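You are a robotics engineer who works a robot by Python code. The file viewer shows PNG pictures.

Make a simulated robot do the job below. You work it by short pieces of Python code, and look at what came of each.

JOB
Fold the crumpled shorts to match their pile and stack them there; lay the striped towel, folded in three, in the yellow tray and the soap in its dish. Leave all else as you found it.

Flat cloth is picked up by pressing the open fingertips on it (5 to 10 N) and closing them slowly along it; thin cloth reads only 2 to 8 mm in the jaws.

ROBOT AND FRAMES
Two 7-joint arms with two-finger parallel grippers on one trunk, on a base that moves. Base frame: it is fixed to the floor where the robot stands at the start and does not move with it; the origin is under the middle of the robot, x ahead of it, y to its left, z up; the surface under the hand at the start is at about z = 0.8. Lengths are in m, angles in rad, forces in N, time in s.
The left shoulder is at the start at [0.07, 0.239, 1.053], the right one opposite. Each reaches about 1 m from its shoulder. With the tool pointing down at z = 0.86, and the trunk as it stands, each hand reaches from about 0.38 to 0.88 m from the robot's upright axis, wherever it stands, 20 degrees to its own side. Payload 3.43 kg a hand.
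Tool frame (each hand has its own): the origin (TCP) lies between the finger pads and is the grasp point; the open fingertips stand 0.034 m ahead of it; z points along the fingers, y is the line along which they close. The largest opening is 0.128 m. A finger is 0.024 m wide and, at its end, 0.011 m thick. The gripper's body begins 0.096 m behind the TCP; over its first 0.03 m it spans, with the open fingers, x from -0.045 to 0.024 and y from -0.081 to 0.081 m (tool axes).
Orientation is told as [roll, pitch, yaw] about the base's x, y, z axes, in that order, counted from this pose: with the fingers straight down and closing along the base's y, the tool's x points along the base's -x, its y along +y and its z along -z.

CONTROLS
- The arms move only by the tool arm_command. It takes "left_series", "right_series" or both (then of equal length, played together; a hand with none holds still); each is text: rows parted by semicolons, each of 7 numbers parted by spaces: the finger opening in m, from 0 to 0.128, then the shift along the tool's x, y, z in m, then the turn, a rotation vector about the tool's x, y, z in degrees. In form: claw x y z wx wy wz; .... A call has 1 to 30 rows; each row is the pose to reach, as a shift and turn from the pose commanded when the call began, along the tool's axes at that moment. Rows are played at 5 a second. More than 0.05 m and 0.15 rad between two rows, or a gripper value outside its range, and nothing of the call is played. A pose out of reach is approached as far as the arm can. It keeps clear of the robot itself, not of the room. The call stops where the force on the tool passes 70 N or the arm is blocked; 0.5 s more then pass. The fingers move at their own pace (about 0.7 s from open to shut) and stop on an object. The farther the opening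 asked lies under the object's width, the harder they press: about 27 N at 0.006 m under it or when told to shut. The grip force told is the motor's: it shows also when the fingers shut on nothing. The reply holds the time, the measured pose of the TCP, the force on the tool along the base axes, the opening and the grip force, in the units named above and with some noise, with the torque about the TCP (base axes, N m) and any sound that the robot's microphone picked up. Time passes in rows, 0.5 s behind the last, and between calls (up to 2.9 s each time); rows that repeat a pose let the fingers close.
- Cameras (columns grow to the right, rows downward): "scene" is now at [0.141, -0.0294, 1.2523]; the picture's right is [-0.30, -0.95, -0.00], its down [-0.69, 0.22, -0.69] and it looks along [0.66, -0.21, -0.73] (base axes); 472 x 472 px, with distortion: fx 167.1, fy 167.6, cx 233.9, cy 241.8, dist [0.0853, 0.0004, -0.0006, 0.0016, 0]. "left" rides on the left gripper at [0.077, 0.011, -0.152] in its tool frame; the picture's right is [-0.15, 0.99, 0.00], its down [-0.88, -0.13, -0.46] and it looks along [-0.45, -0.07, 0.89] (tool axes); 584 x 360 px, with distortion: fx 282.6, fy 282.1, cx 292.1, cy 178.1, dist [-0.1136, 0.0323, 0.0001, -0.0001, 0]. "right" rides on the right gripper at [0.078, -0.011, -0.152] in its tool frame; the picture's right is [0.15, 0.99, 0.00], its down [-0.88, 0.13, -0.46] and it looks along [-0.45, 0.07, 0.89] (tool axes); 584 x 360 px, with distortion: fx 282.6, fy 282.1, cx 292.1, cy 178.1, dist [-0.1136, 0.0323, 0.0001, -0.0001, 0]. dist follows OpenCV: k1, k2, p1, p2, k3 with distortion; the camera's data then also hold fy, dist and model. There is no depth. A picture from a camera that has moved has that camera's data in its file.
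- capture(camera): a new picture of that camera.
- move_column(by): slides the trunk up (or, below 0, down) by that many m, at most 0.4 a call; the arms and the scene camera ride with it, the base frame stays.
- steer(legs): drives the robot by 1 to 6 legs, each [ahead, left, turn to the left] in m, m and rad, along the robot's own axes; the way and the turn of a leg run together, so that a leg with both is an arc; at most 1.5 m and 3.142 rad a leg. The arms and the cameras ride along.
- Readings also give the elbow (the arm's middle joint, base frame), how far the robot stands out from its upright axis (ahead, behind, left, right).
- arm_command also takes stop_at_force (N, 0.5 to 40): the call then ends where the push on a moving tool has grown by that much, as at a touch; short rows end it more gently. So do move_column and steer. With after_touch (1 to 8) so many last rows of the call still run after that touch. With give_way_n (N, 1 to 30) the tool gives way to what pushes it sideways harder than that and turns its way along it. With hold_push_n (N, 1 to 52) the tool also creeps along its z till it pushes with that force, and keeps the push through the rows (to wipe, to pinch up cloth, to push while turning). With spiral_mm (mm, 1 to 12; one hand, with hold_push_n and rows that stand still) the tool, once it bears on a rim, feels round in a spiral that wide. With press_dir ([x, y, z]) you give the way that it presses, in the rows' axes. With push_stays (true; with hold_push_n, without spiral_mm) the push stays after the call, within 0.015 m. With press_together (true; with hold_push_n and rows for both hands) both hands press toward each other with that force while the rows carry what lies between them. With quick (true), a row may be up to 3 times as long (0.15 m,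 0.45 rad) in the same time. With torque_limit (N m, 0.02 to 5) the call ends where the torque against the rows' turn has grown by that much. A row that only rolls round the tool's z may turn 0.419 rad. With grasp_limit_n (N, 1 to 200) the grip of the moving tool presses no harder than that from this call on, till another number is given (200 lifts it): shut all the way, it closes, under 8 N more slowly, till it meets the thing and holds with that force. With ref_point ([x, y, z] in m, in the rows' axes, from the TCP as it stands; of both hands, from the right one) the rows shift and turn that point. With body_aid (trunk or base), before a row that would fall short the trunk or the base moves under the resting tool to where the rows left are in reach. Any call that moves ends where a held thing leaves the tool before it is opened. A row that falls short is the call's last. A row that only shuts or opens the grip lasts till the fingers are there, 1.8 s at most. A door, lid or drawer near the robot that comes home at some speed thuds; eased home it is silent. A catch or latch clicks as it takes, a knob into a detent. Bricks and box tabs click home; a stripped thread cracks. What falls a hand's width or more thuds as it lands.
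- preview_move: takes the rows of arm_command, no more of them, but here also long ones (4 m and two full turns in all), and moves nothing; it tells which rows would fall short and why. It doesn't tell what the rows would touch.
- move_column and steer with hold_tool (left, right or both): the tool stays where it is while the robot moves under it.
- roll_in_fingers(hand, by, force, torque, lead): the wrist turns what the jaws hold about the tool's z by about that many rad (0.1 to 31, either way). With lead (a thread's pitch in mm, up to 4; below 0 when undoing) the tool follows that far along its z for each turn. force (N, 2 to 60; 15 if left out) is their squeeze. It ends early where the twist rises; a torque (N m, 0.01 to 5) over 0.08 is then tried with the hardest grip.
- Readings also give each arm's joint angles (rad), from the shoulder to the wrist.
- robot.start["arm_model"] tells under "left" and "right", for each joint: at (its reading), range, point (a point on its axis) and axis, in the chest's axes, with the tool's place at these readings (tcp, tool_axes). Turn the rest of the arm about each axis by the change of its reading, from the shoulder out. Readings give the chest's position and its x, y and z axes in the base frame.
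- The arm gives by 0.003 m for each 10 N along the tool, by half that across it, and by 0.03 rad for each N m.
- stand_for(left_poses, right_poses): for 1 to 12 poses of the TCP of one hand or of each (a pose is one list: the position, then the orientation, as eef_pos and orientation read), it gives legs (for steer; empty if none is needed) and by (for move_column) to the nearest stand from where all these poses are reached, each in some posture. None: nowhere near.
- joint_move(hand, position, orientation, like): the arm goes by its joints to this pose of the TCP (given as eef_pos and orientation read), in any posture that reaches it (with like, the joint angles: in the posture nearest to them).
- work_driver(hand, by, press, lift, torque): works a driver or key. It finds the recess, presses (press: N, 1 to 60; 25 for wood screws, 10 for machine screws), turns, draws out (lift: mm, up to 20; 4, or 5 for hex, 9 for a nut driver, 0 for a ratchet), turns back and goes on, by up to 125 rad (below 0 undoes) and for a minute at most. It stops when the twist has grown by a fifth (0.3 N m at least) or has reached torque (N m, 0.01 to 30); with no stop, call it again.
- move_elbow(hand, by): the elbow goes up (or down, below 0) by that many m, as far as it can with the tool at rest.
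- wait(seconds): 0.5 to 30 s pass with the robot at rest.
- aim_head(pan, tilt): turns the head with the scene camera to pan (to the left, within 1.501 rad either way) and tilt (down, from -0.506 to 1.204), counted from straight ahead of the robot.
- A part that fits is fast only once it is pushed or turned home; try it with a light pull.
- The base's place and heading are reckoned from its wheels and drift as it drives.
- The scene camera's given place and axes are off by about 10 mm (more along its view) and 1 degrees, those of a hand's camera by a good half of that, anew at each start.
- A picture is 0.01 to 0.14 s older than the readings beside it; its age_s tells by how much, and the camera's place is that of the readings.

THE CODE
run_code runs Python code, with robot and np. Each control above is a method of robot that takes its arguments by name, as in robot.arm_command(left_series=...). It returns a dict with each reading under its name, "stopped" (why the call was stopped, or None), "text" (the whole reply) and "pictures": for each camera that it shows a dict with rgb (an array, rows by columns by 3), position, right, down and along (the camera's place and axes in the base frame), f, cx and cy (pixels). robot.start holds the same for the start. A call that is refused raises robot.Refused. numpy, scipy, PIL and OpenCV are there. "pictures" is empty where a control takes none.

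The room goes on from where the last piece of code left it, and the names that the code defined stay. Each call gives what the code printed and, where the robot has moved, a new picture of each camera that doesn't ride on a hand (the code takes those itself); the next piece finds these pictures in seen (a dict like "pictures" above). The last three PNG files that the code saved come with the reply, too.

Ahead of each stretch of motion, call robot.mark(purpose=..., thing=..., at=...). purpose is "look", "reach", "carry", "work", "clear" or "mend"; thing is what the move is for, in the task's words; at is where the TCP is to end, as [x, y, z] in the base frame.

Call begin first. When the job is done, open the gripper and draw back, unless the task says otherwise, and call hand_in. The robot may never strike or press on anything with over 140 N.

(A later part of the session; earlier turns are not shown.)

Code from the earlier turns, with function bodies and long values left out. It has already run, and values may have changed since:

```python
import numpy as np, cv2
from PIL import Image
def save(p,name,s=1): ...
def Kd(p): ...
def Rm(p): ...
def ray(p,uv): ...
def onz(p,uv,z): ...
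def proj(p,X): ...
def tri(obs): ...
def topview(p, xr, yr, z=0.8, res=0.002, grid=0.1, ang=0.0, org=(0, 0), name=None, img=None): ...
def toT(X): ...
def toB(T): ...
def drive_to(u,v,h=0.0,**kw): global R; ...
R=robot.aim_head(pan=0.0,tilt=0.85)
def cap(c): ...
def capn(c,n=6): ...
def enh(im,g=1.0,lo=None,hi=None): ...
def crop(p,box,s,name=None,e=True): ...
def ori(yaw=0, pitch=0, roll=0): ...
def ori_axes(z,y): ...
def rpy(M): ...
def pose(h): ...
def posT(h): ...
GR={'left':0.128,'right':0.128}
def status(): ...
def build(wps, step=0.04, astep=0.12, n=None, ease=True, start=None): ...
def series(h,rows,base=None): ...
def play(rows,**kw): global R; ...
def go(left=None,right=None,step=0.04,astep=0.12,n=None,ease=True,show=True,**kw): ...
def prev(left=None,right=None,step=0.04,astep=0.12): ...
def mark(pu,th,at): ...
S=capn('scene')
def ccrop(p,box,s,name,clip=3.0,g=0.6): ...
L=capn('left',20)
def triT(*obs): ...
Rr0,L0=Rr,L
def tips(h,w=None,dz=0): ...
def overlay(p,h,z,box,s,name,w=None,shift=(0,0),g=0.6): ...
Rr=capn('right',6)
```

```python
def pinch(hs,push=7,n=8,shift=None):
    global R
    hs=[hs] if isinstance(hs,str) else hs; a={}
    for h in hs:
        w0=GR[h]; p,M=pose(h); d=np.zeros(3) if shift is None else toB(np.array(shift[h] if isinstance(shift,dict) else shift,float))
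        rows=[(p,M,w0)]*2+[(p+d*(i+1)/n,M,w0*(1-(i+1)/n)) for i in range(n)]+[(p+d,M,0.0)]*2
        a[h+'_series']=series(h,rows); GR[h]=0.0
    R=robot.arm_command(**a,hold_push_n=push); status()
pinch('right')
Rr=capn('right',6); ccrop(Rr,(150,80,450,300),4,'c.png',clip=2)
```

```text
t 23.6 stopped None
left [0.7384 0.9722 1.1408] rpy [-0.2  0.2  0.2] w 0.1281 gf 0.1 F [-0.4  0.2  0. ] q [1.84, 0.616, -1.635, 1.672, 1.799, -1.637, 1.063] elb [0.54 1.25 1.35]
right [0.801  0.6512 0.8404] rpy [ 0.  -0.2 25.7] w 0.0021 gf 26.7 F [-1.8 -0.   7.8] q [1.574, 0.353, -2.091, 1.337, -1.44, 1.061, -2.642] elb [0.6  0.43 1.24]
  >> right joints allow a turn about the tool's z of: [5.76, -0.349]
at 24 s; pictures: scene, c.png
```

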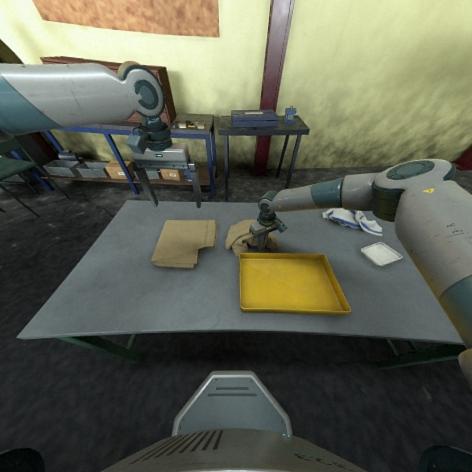

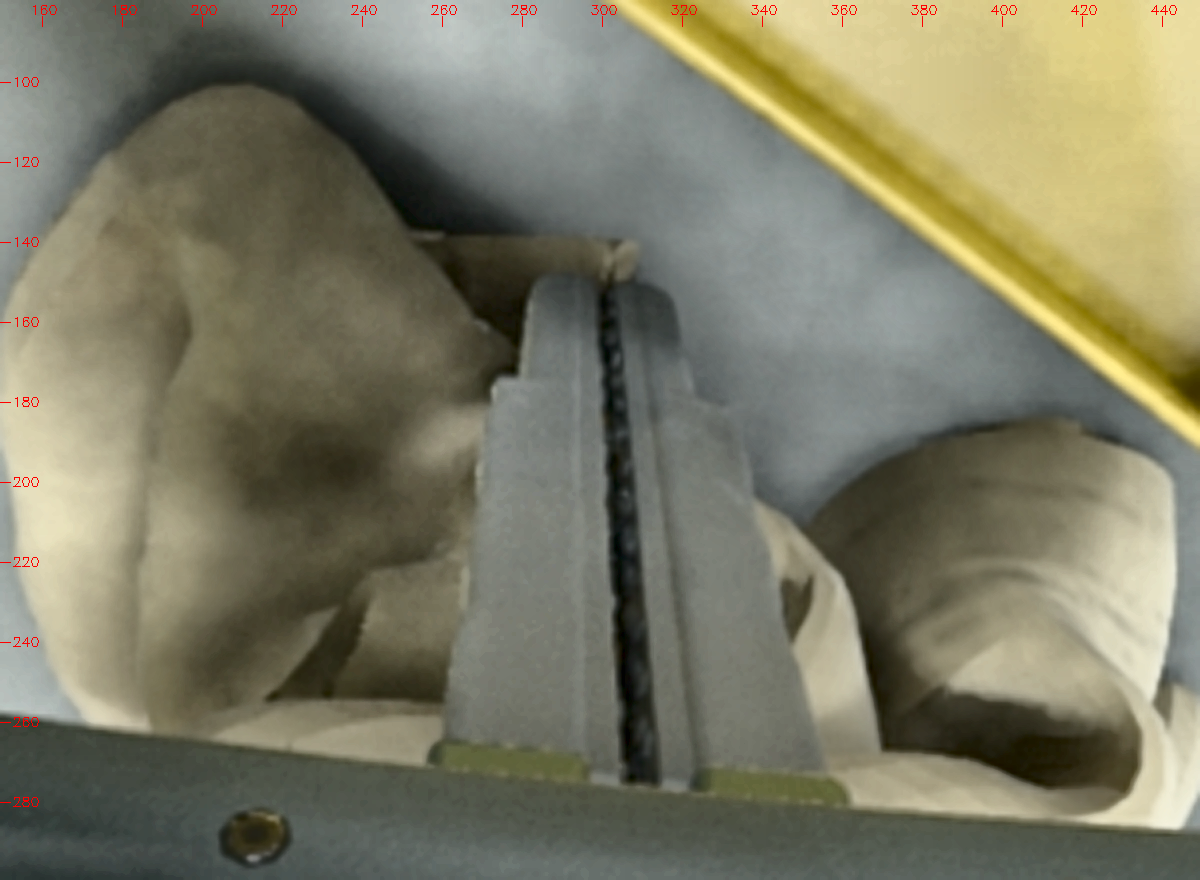

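```python
mark('work','crumpled shorts',[0.82,0.58,1.03])
go(right=[([0.802,0.648,0.90],ori(26),0),([0.82,0.58,1.03],ori(20),0)],step=0.025)
def look(sbox=None,n=5):
    global S,L,Rr
    S=capn('scene',n); L=capn('left',n); Rr=capn('right',n)
    save(L,'l.png',2); save(Rr,'r.png',2)
    if sbox is None: save(S,'s.png',2.5)
    else: ccrop(S,sbox,min(1200/(sbox[2]-sbox[0]),1100/(sbox[3]-sbox[1])),'s.png',clip=1.5,g=0.8)
look((170,130,350,290))
```

```text
t 26.0 stopped None
left [0.739  0.9715 1.1406] rpy [-0.2  0.2  0.2] w 0.1281 gf 0.0 F [-0.2 -0.3 -0.1] q [1.84, 0.616, -1.635, 1.674, 1.799, -1.635, 1.065] elb [0.54 1.25 1.35]
right [0.82   0.5798 1.0264] rpy [ 0.   0.3 20.3] w 0.0018 gf 27.0 F [ 0.  -0.2 -1. ] q [1.833, 0.508, -2.005, 1.393, -1.285, 1.321, -2.7] elb [0.56 0.37 1.34]
  >> right joints allow a turn about the tool's z of: [5.934, -0.175]
at 26 s; pictures: scene, l.png, r.png, s.png
```

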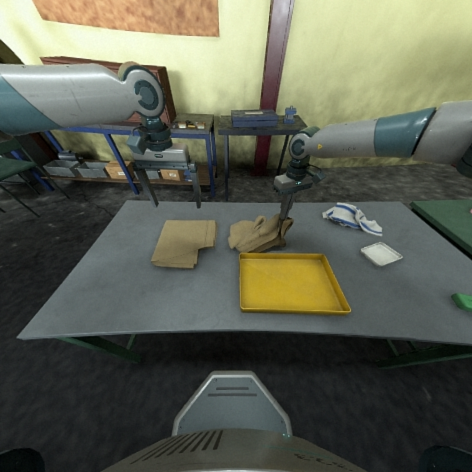

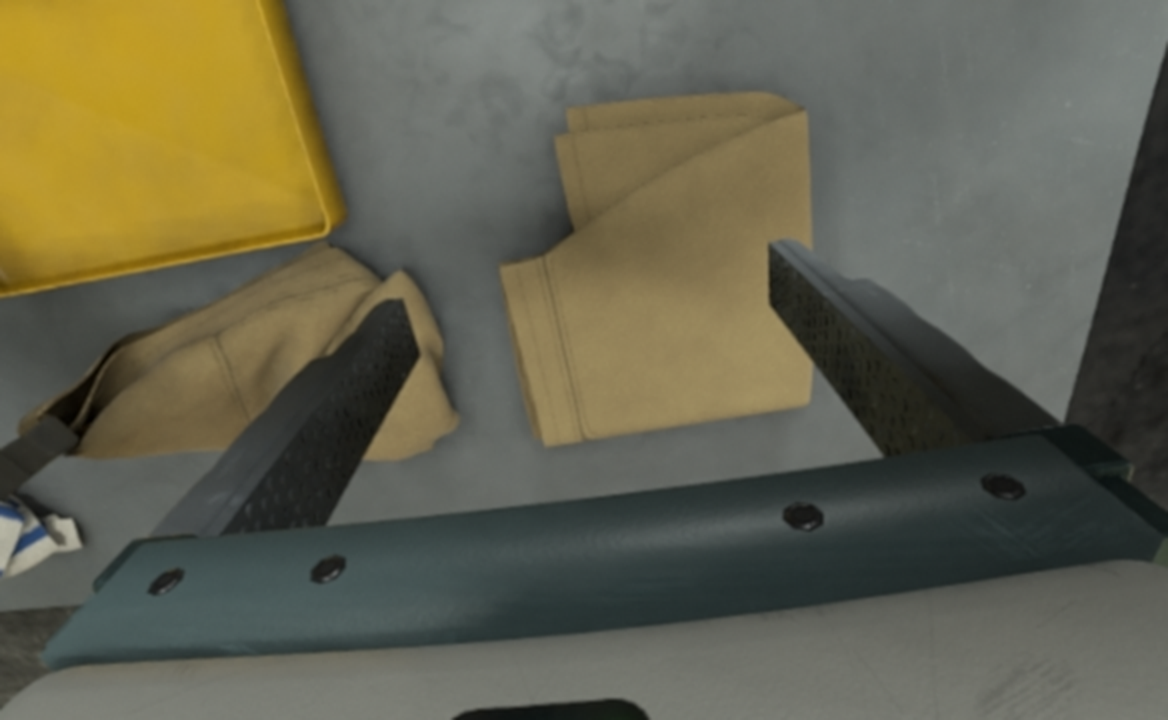

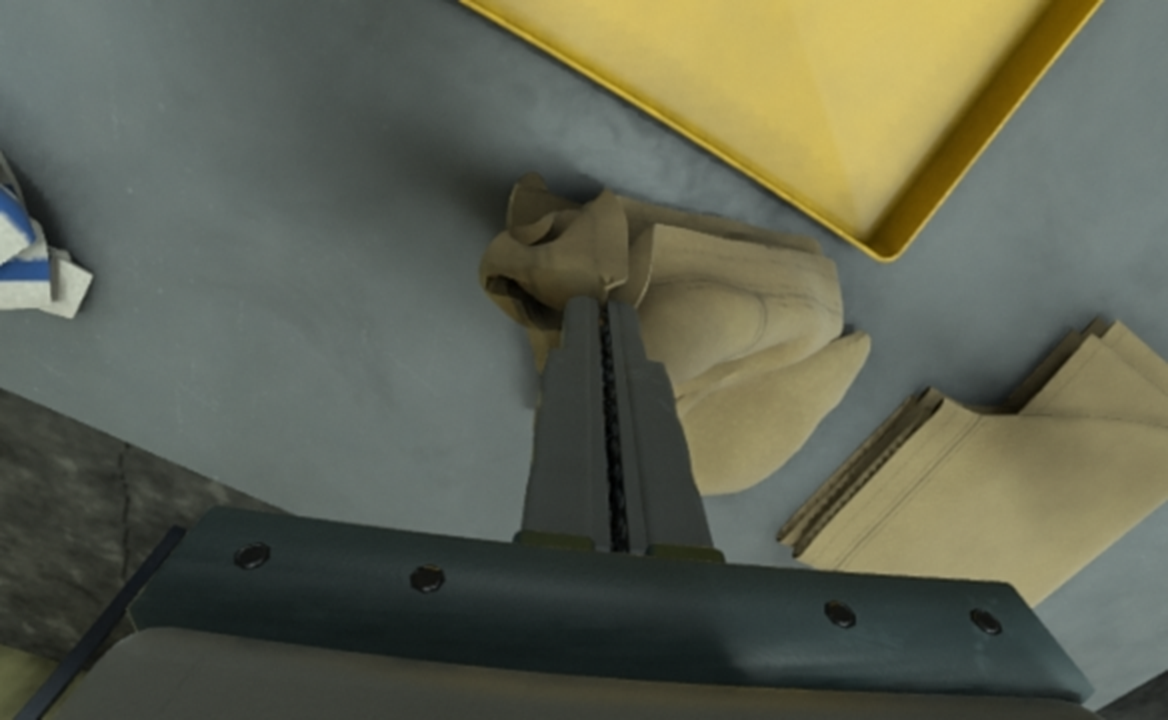

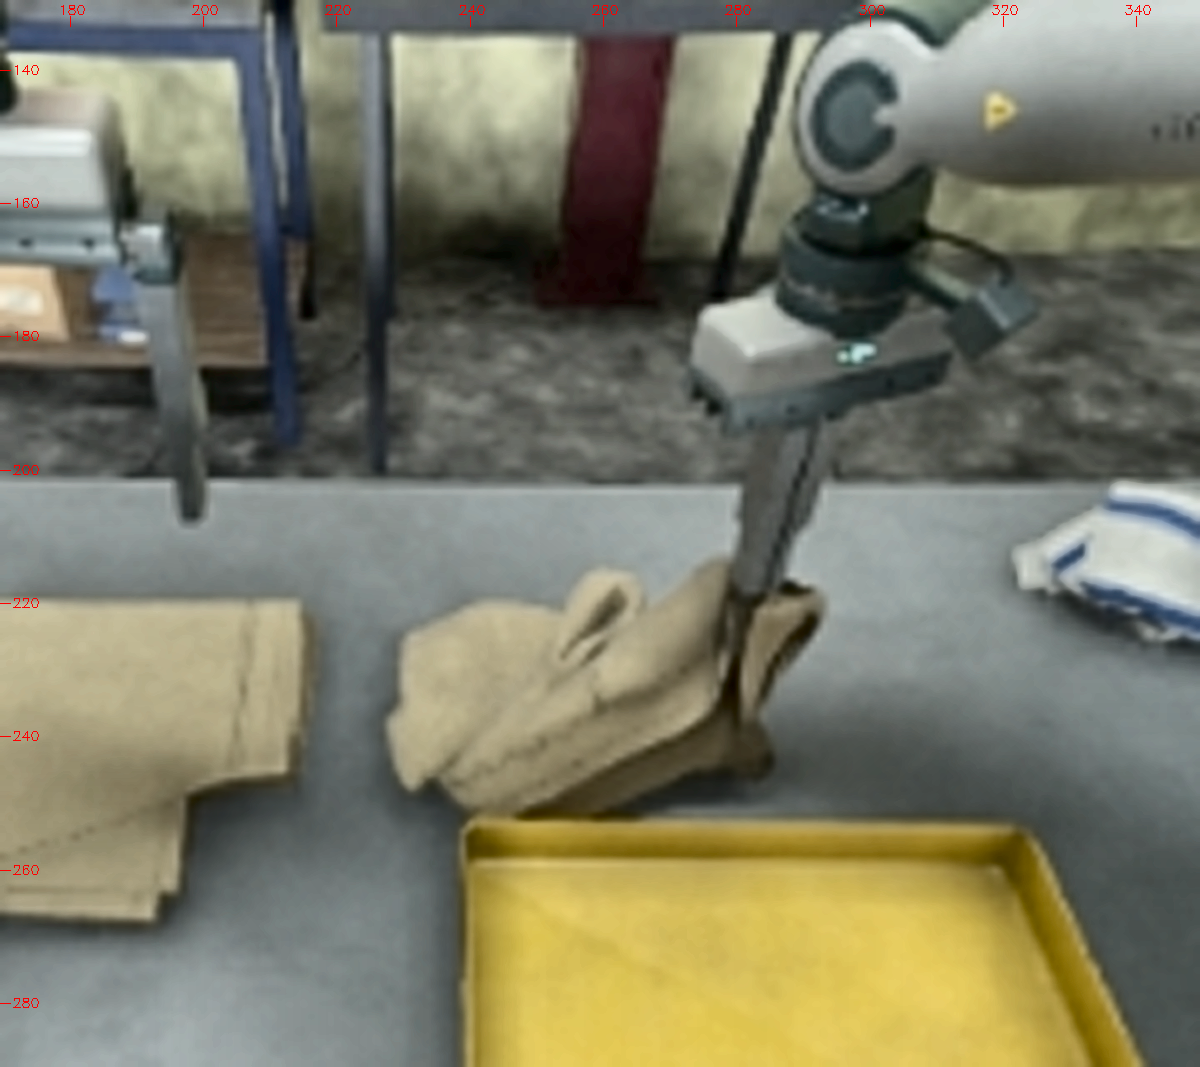

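```python
L=capn('left',15); Rr=capn('right',15)
ccrop(L,(0,100,240,260),5,'c.png',clip=2)
ccrop(Rr,(220,70,450,260),5,'d.png',clip=2)
print(triT((Rr,(418,131)),(L,(168,124))))
```

```text
(array([0.7655, 0.7461, 0.819 ]), array([0.0015, 0.0015]))
at 26 s; pictures: c.png, d.png
```

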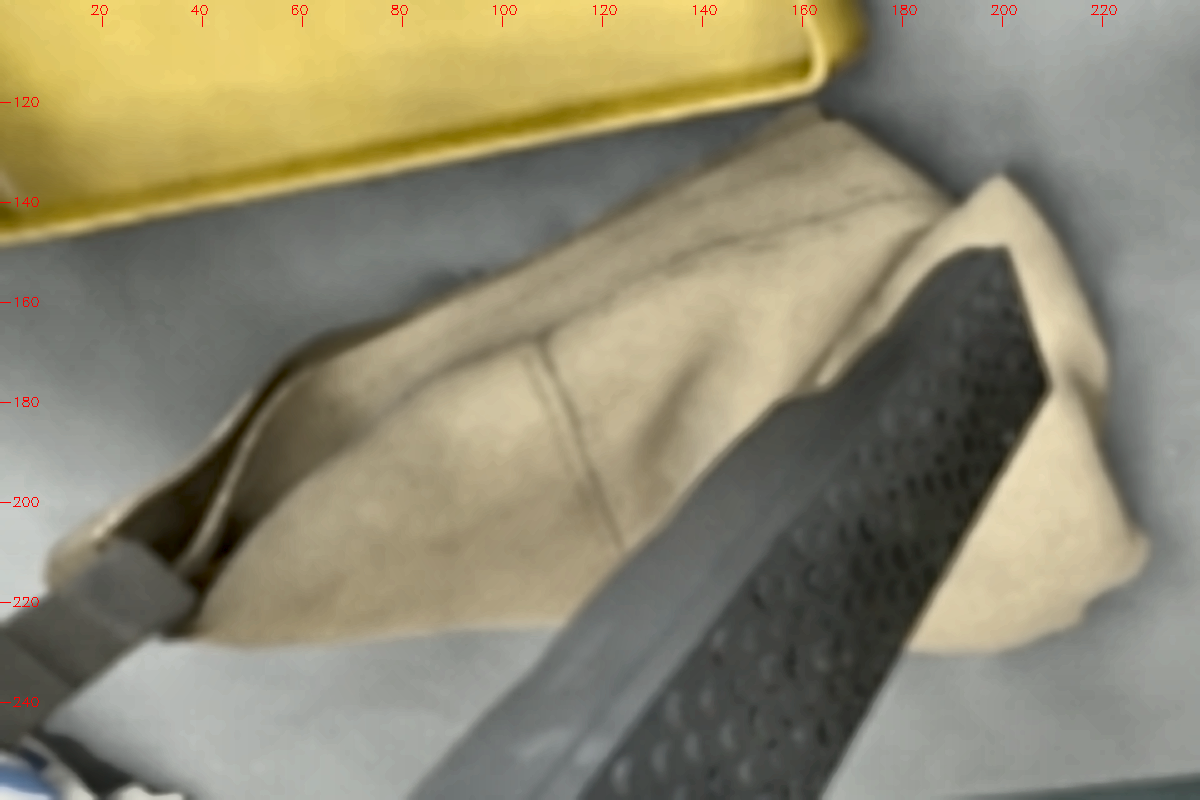

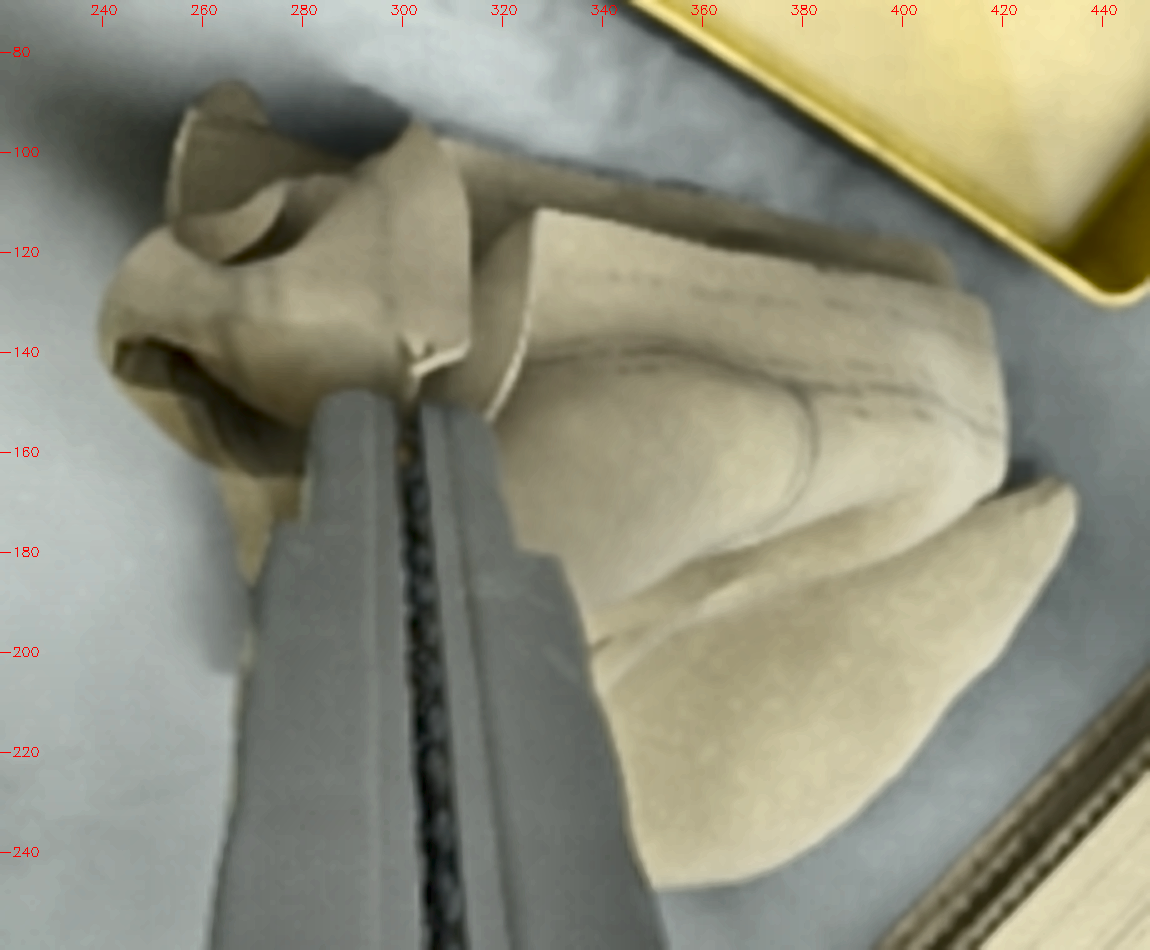

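```python
for a,b in [((327,112),(58,177)),((303,94),(62,167)),((378,146),(108,167)),((418,131),(168,124)),((408,120),(162,120)),((421,158),(186,138)),((433,167),(200,135))]:
    print(a,triT((Rr,a),(L,b)))
def epi(p,uv,q,zs):
    return [(z,proj(q,onz(p,[uv],z))[0].round(1),toT(onz(p,[uv],z))[0].round(3)) for z in zs]
for e in epi(L,(108,167),Rr,[0.82,0.85,0.88,0.91,0.94]): print(e)
for e in epi(L,(40,226),Rr,[0.9,0.93,0.96,0.99]): print(e)
```

```text
(327, 112) (array([0.7896, 0.5995, 0.9335]), array([0.0008, 0.0008]))
(303, 94) (array([0.789 , 0.5772, 0.8963]), array([0.0015, 0.0015]))
(378, 146) (array([0.7962, 0.6695, 0.9082]), array([0.0006, 0.0006]))
(418, 131) (array([0.7655, 0.7461, 0.819 ]), array([0.0015, 0.0015]))
(408, 120) (array([0.7601, 0.7308, 0.8057]), array([0.0022, 0.0022]))
(421, 158) (array([0.794 , 0.7727, 0.8238]), array([0.0012, 0.0012]))
(433, 167) (array([0.7948, 0.7986, 0.8216]), array([0.0028, 0.0028]))
(0.82, array([300.9, 115.5]), array([0.826, 0.598, 0.82 ]))
(0.85, array([323.6, 124. ]), array([0.816, 0.622, 0.85 ]))
(0.88, array([350. , 133.9]), array([0.805, 0.647, 0.88 ]))
(0.91, array([380.7, 145.7]), array([0.795, 0.671, 0.91 ]))
(0.94, array([416.5, 159.7]), array([0.785, 0.696, 0.94 ]))
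(0.9, array([164.8, 133.1]), array([0.893, 0.469, 0.9  ]))
(0.93, array([196.2, 145.7]), array([0.876, 0.508, 0.93 ]))
(0.96, array([235.6, 161.3]), array([0.858, 0.547, 0.96 ]))
(0.99, array([285.3, 181.1]), array([0.841, 0.587, 0.99 ]))
at 26 s; pictures: none, as the robot has not moved
```

```python
mark('work','crumpled shorts',[0.84,0.58,1.27])
go(right=[([0.84,0.58,1.27],ori(0),0)],step=0.035)
look((170,90,350,290))
```

```text
t 28.5 stopped None
left [0.7391 0.9715 1.1405] rpy [-0.2  0.2  0.2] w 0.1281 gf 0.0 F [-0.3 -0.3  0.1] q [1.841, 0.616, -1.635, 1.674, 1.801, -1.637, 1.065] elb [0.54 1.25 1.35]
right [0.8393 0.5807 1.2707] rpy [ 0.1 -0.1 -0.1] w 0.0018 gf 27.1 F [-0.3  0.2 -2.8] q [2.107, 0.386, -1.93, 1.044, -1.079, 1.696, -2.541] elb [0.54 0.42 1.45]
  >> right joints allow a turn about the tool's z of: [5.76, -0.524]
at 30 s; pictures: scene, l.png, r.png, s.png
```

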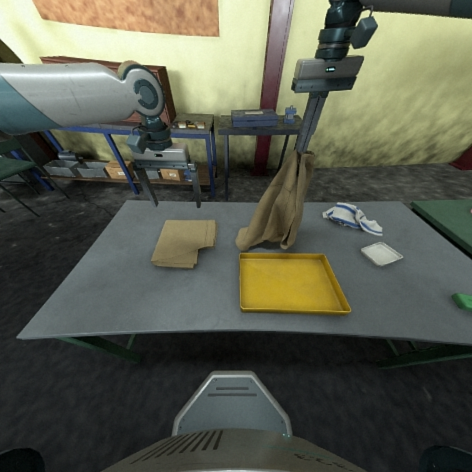

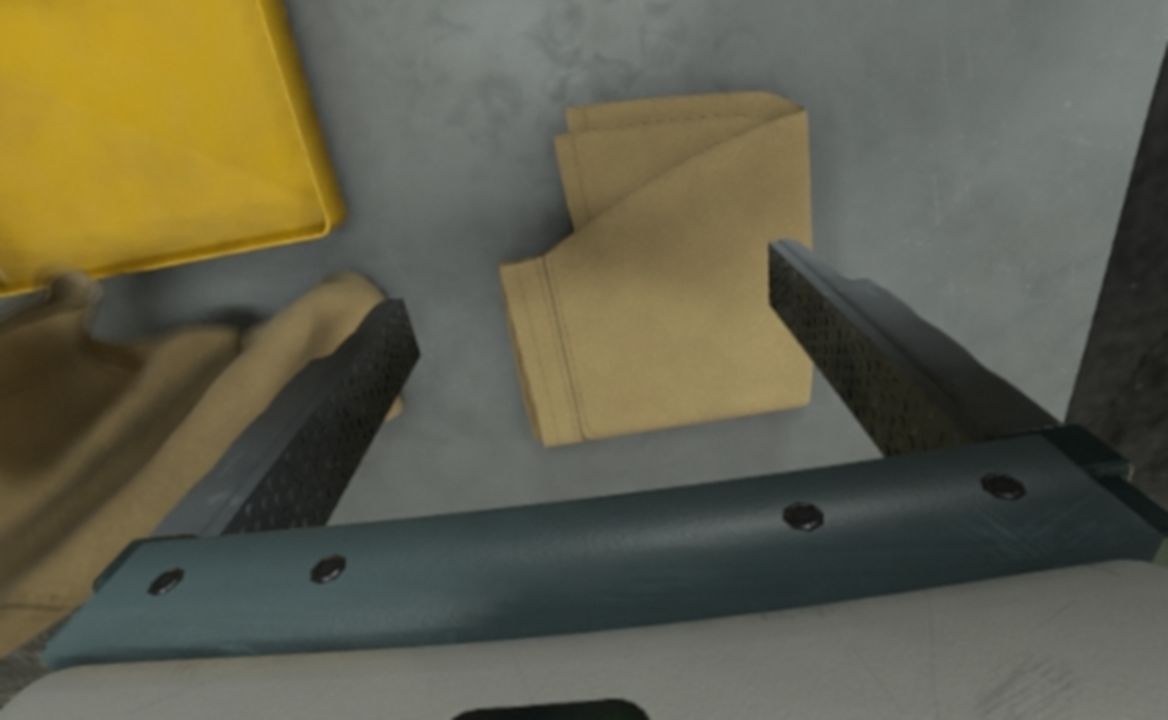

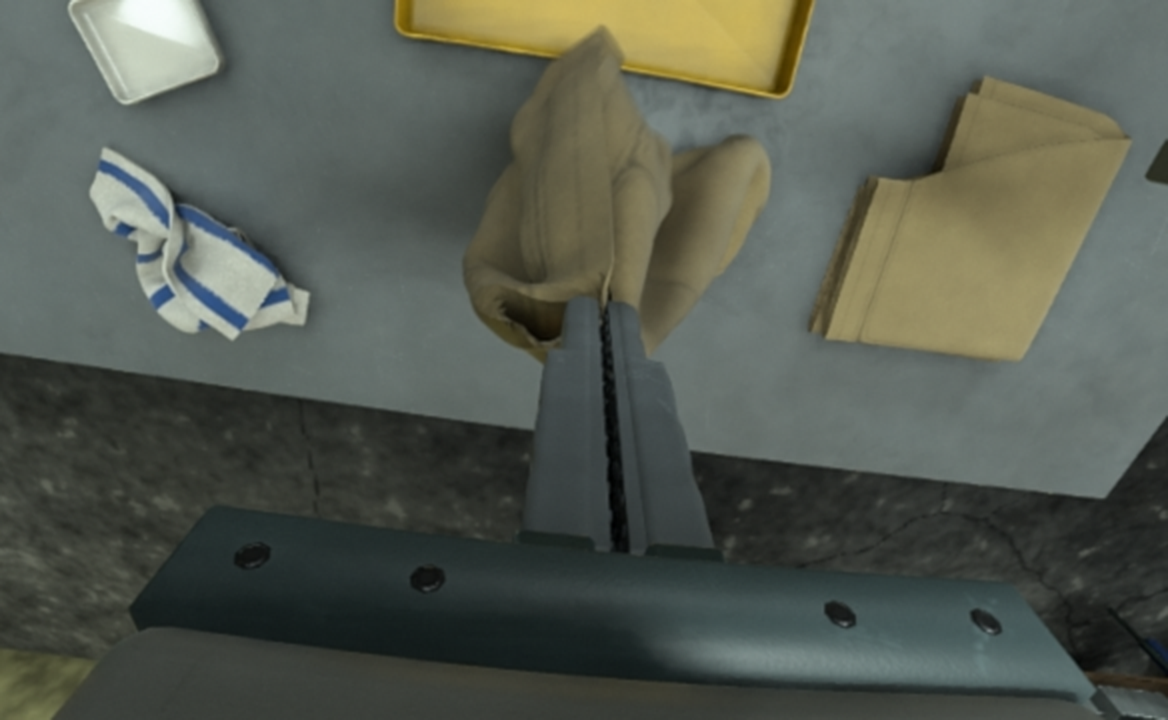

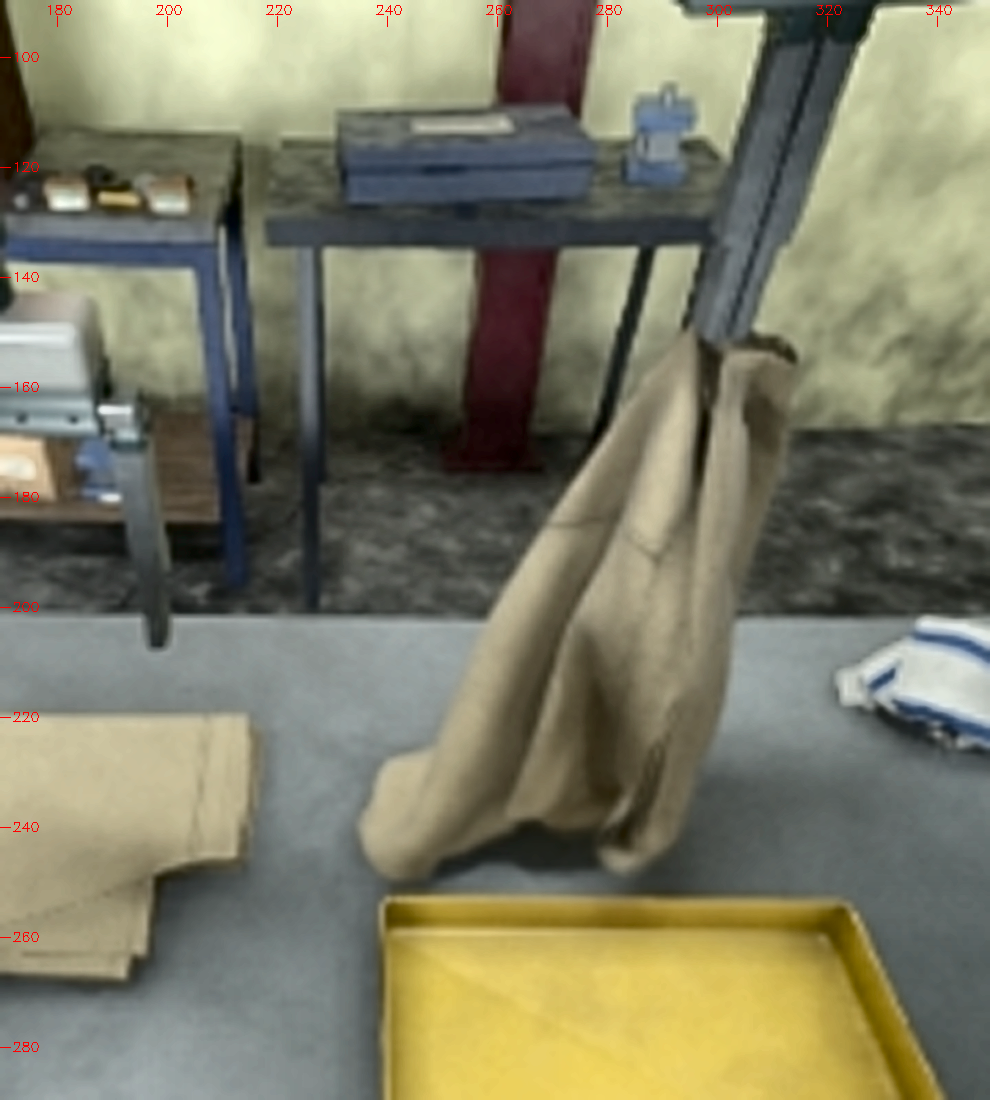

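```python
S=cap('scene');L=cap('left');Rr=cap('right')
print(triT((Rr,(302,13)),(S,(282,247))))
prev(right=[([0.82,0.58,1.38],ori(-20),0),([0.78,0.58,1.48],ori(-60),0)],
     left=[([0.70,0.90,1.13],ori(-30,-30),0.11),([0.66,0.80,1.12],ori(-60,-65),0.09)])
prev(left=[([0.70,0.90,1.13],ori(-30,-30),0.11),([0.66,0.80,1.12],ori(-60,-65),0.09),([0.74,0.65,1.08],ori(-60,-65),0.09)])
```

```text
(array([0.7204, 0.5817, 0.8852]), array([0.0002, 0.0002]))
rows 14 every row is in reach
rows 19 every row is in reach
at 31 s; pictures: scene
```

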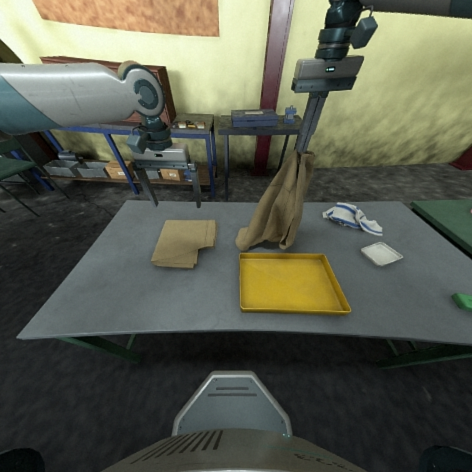

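```python
mark('reach','other waist corner of the shorts',[0.64,0.82,1.15])
go(right=[([0.82,0.58,1.38],ori(-20),0),([0.78,0.58,1.48],ori(-60),0)],
     left=[([0.70,0.90,1.14],ori(-30,-30),0.11),([0.64,0.82,1.15],ori(-60,-65),0.10)],step=0.03,astep=0.1)
R=robot.wait(seconds=1.5)
look((150,0,400,290),n=1)
```

```text
t 35.9 stopped None
left [0.6399 0.8203 1.1502] rpy [  0.4 -65.1 -60.3] w 0.1011 gf 0.0 F [-3.2  0.4  3.1] q [1.473, 0.883, -1.457, 2.419, 0.827, -0.695, 0.817] elb [0.48 1.34 1.23]
right [0.7807 0.581  1.4804] rpy [ -0.1  -0.1 -59.9] w 0.0018 gf 27.1 F [-0.6 -0.1 -2.3] q [2.4, 0.161, -2.241, 0.585, -0.733, 2.007, -1.77] elb [0.49 0.51 1.55]
  >> left joints allow a turn about the tool's z of: [5.411, -3.142]
  >> right joints allow a turn about the tool's z of: [4.712, -1.222]
at 38 s; pictures: scene, l.png, r.png, s.png
```

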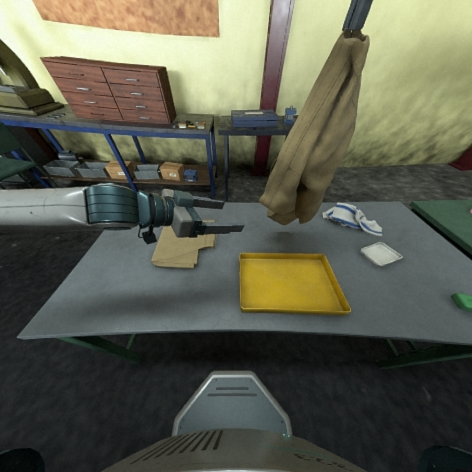

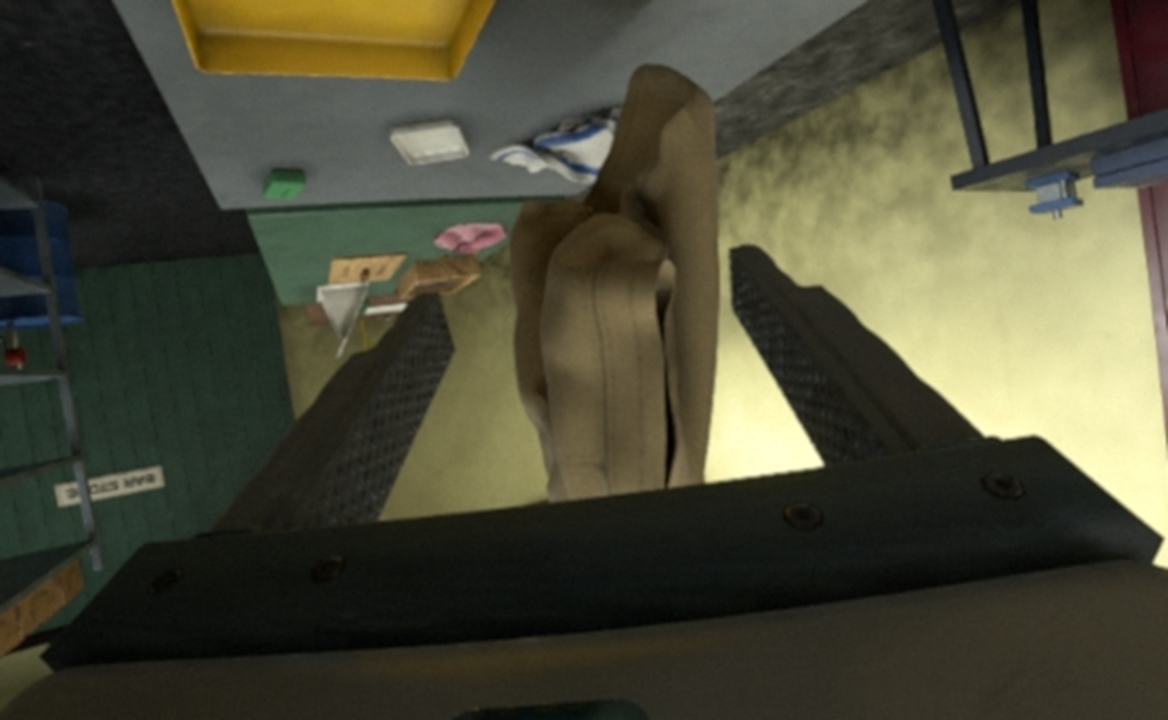

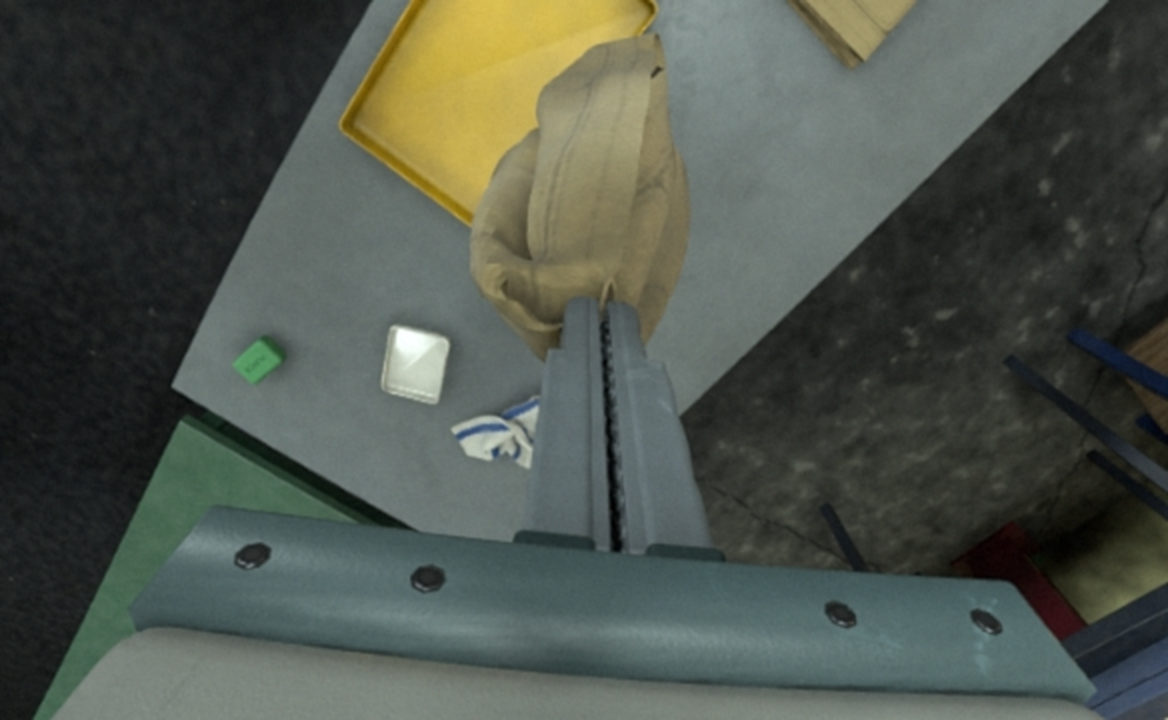

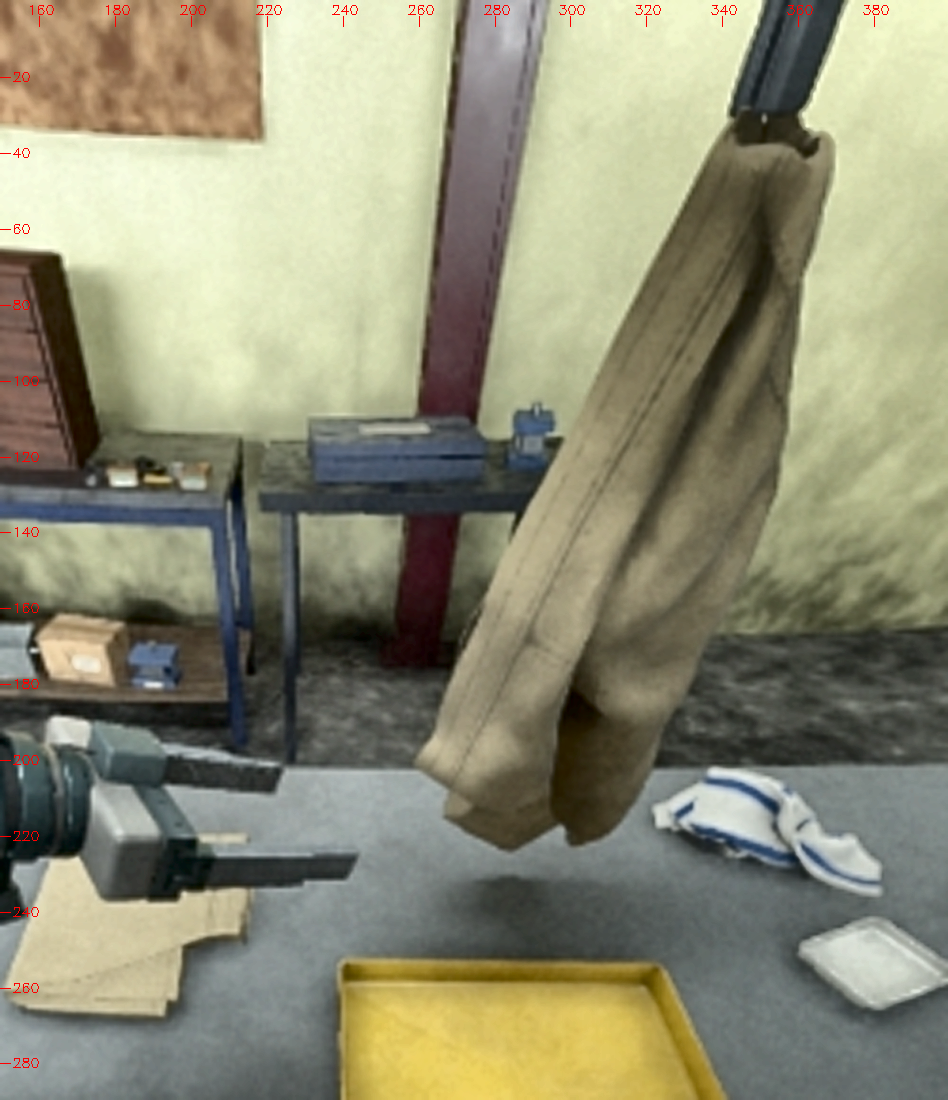

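```python
Lp=L; Rp=Rr
S=cap('scene');L=cap('left');Rr=cap('right')
def side(ims,name):
    H=max(i.height for i in ims); W=sum(i.width for i in ims)
    o=Image.new('RGB',(W,H)); x=0
    for i in ims: o.paste(i,(x,0)); x+=i.width
    o.save(name)
ccrop(Lp,(240,20,380,260),4,'/tmp/a.png',clip=2); ccrop(L,(240,20,380,260),4,'/tmp/b.png',clip=2)
side([Image.open('/tmp/a.png'),Image.open('/tmp/b.png')],'c.png')
ccrop(Rp,(230,0,360,180),5,'/tmp/a.png',clip=2); ccrop(Rr,(230,0,360,180),5,'/tmp/b.png',clip=2)
side([Image.open('/tmp/a.png'),Image.open('/tmp/b.png')],'d.png')
ccrop(S,(240,140,340,240),10,'s.png',clip=2)
```

```text
at 41 s; pictures: b.png, d.png, s.png
```

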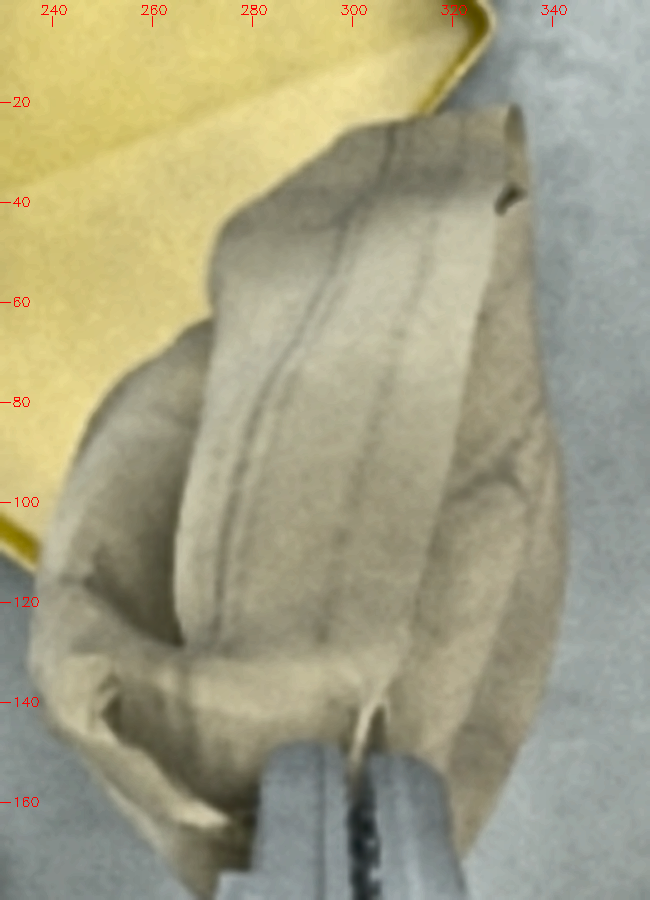

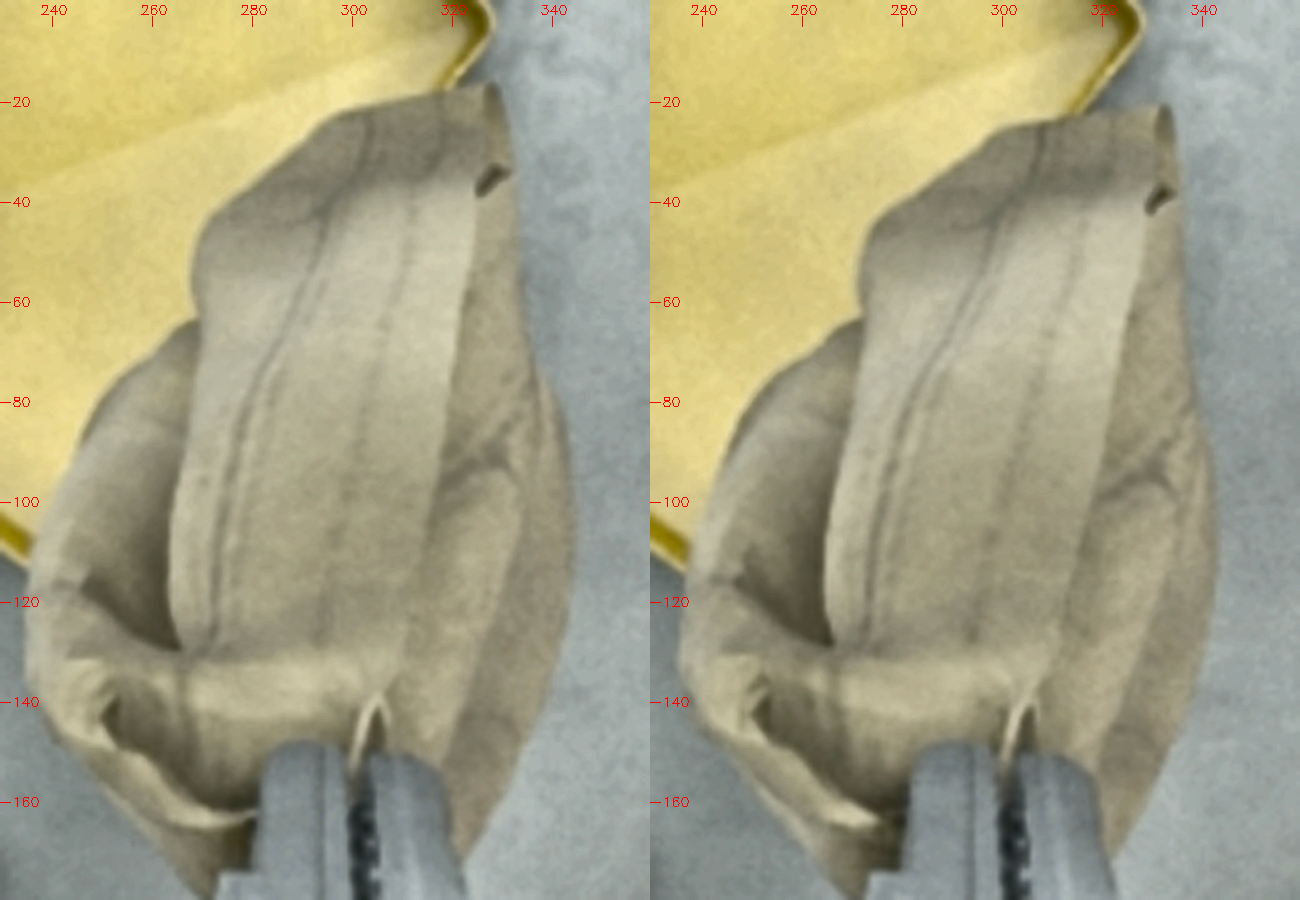

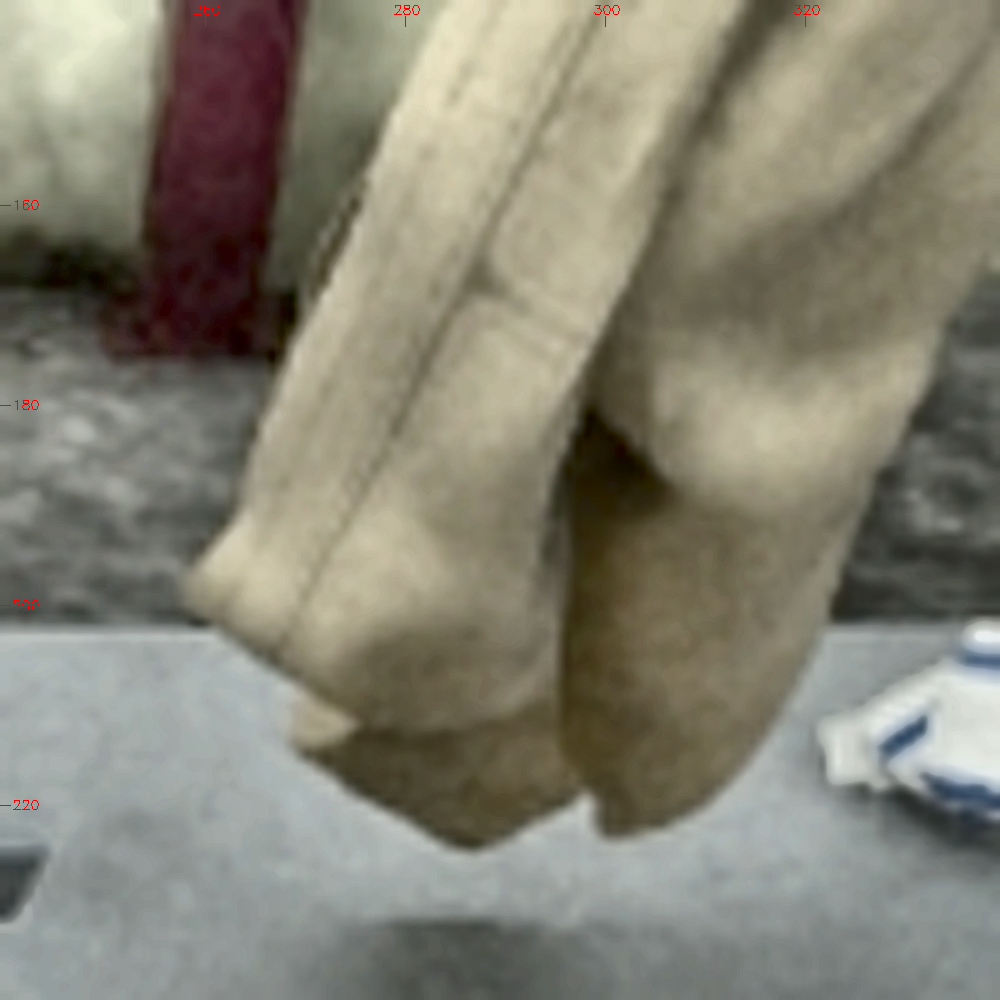

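```python
ccrop(L,(220,20,400,260),4.5,'c.png',clip=2)
print('corner',triT((Rr,(332,21)),(S,(258,199))))
print('line end',triT((Rr,(308,24)),(S,(267.5,205))))
X,_=tri([(Rr,(332,21)),(S,(258,199))]); print(proj(L,X))
X,_=tri([(Rr,(308,24)),(S,(267.5,205))]); print(proj(L,X))
for e in epi(S,(287,168),L,[1.14,1.16,1.18,1.2,1.22,1.24]): print(e)
```

```text
corner (array([0.7672, 0.7051, 1.0974]), array([0.0013, 0.0013]))
line end (array([0.7382, 0.6752, 1.0931]), array([0.002, 0.002]))
[[338.3756 121.8822]]
[[304.2232 124.4496]]
(1.14, array([363.7, 156.3]), array([0.901, 0.587, 1.14 ]))
(1.16, array([351.4, 170. ]), array([0.86, 0.6 , 1.16]))
(1.18, array([337.3, 185.6]), array([0.818, 0.613, 1.18 ]))
(1.2, array([321. , 203.5]), array([0.777, 0.626, 1.2  ]))
(1.22, array([302.1, 224.1]), array([0.735, 0.639, 1.22 ]))
(1.24, array([280.1, 248. ]), array([0.694, 0.652, 1.24 ]))
at 41 s; pictures: c.png
```

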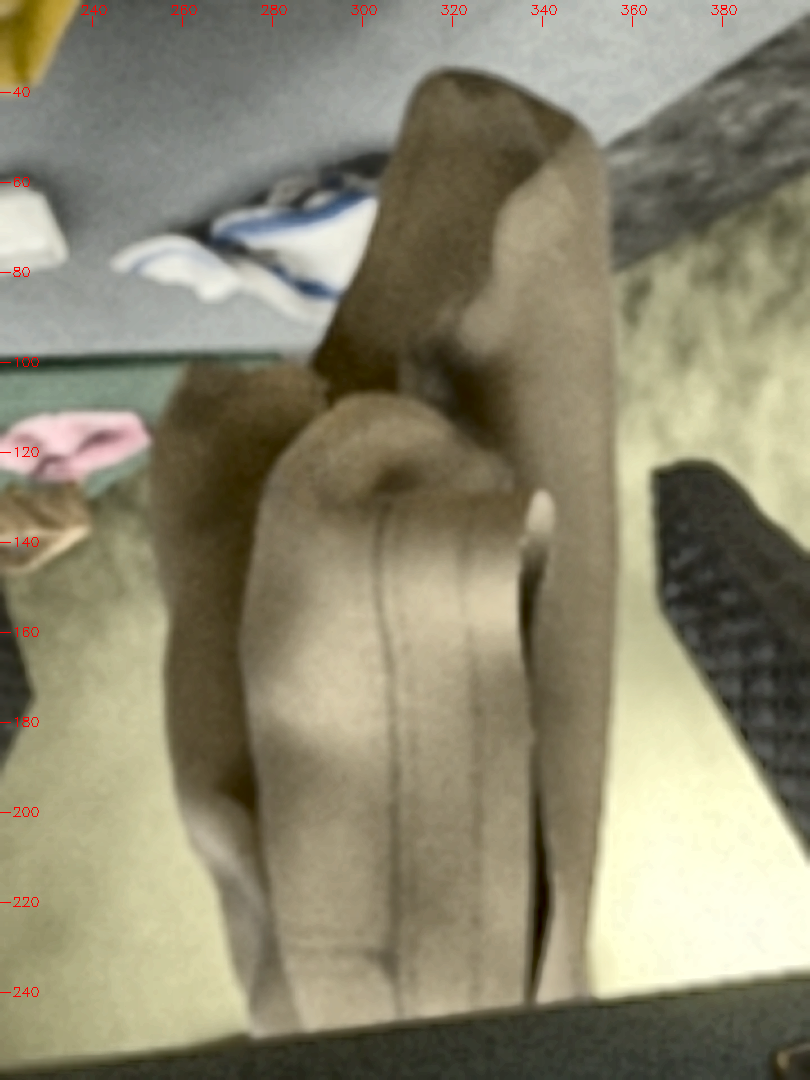

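```python
S=capn('scene',12); Rr=capn('right',4)
ccrop(S,(250,20,380,230),5.5,'s.png',clip=3)
ccrop(Rr,(230,80,360,185),9,'d.png',clip=3)
for uv in [(340,35),(330,52),(310,93),(290,135),(277,155),(264,190)]:
    print(uv,[(round(u,2),toT(S['position']+ray(S,uv)[0]*((u-toT(S['position'])[0])/toT(ray(S,uv)[0])[0])).round(3)) for u in (0.76,0.78)])
```

```text
(340, 35) [(0.76, array([0.76 , 0.6  , 1.436])), (0.78, array([0.78 , 0.593, 1.436]))]
(330, 52) [(0.76, array([0.76 , 0.609, 1.419])), (0.78, array([0.78 , 0.601, 1.417]))]
(310, 93) [(0.76, array([0.76 , 0.624, 1.366])), (0.78, array([0.78 , 0.618, 1.363]))]
(290, 135) [(0.76, array([0.76 , 0.646, 1.291])), (0.78, array([0.78 , 0.64 , 1.285]))]
(277, 155) [(0.76, array([0.76 , 0.669, 1.245])), (0.78, array([0.78 , 0.664, 1.236]))]
(264, 190) [(0.76, array([0.76 , 0.689, 1.137])), (0.78, array([0.78 , 0.685, 1.124]))]
at 44 s; pictures: s.png, d.png
```

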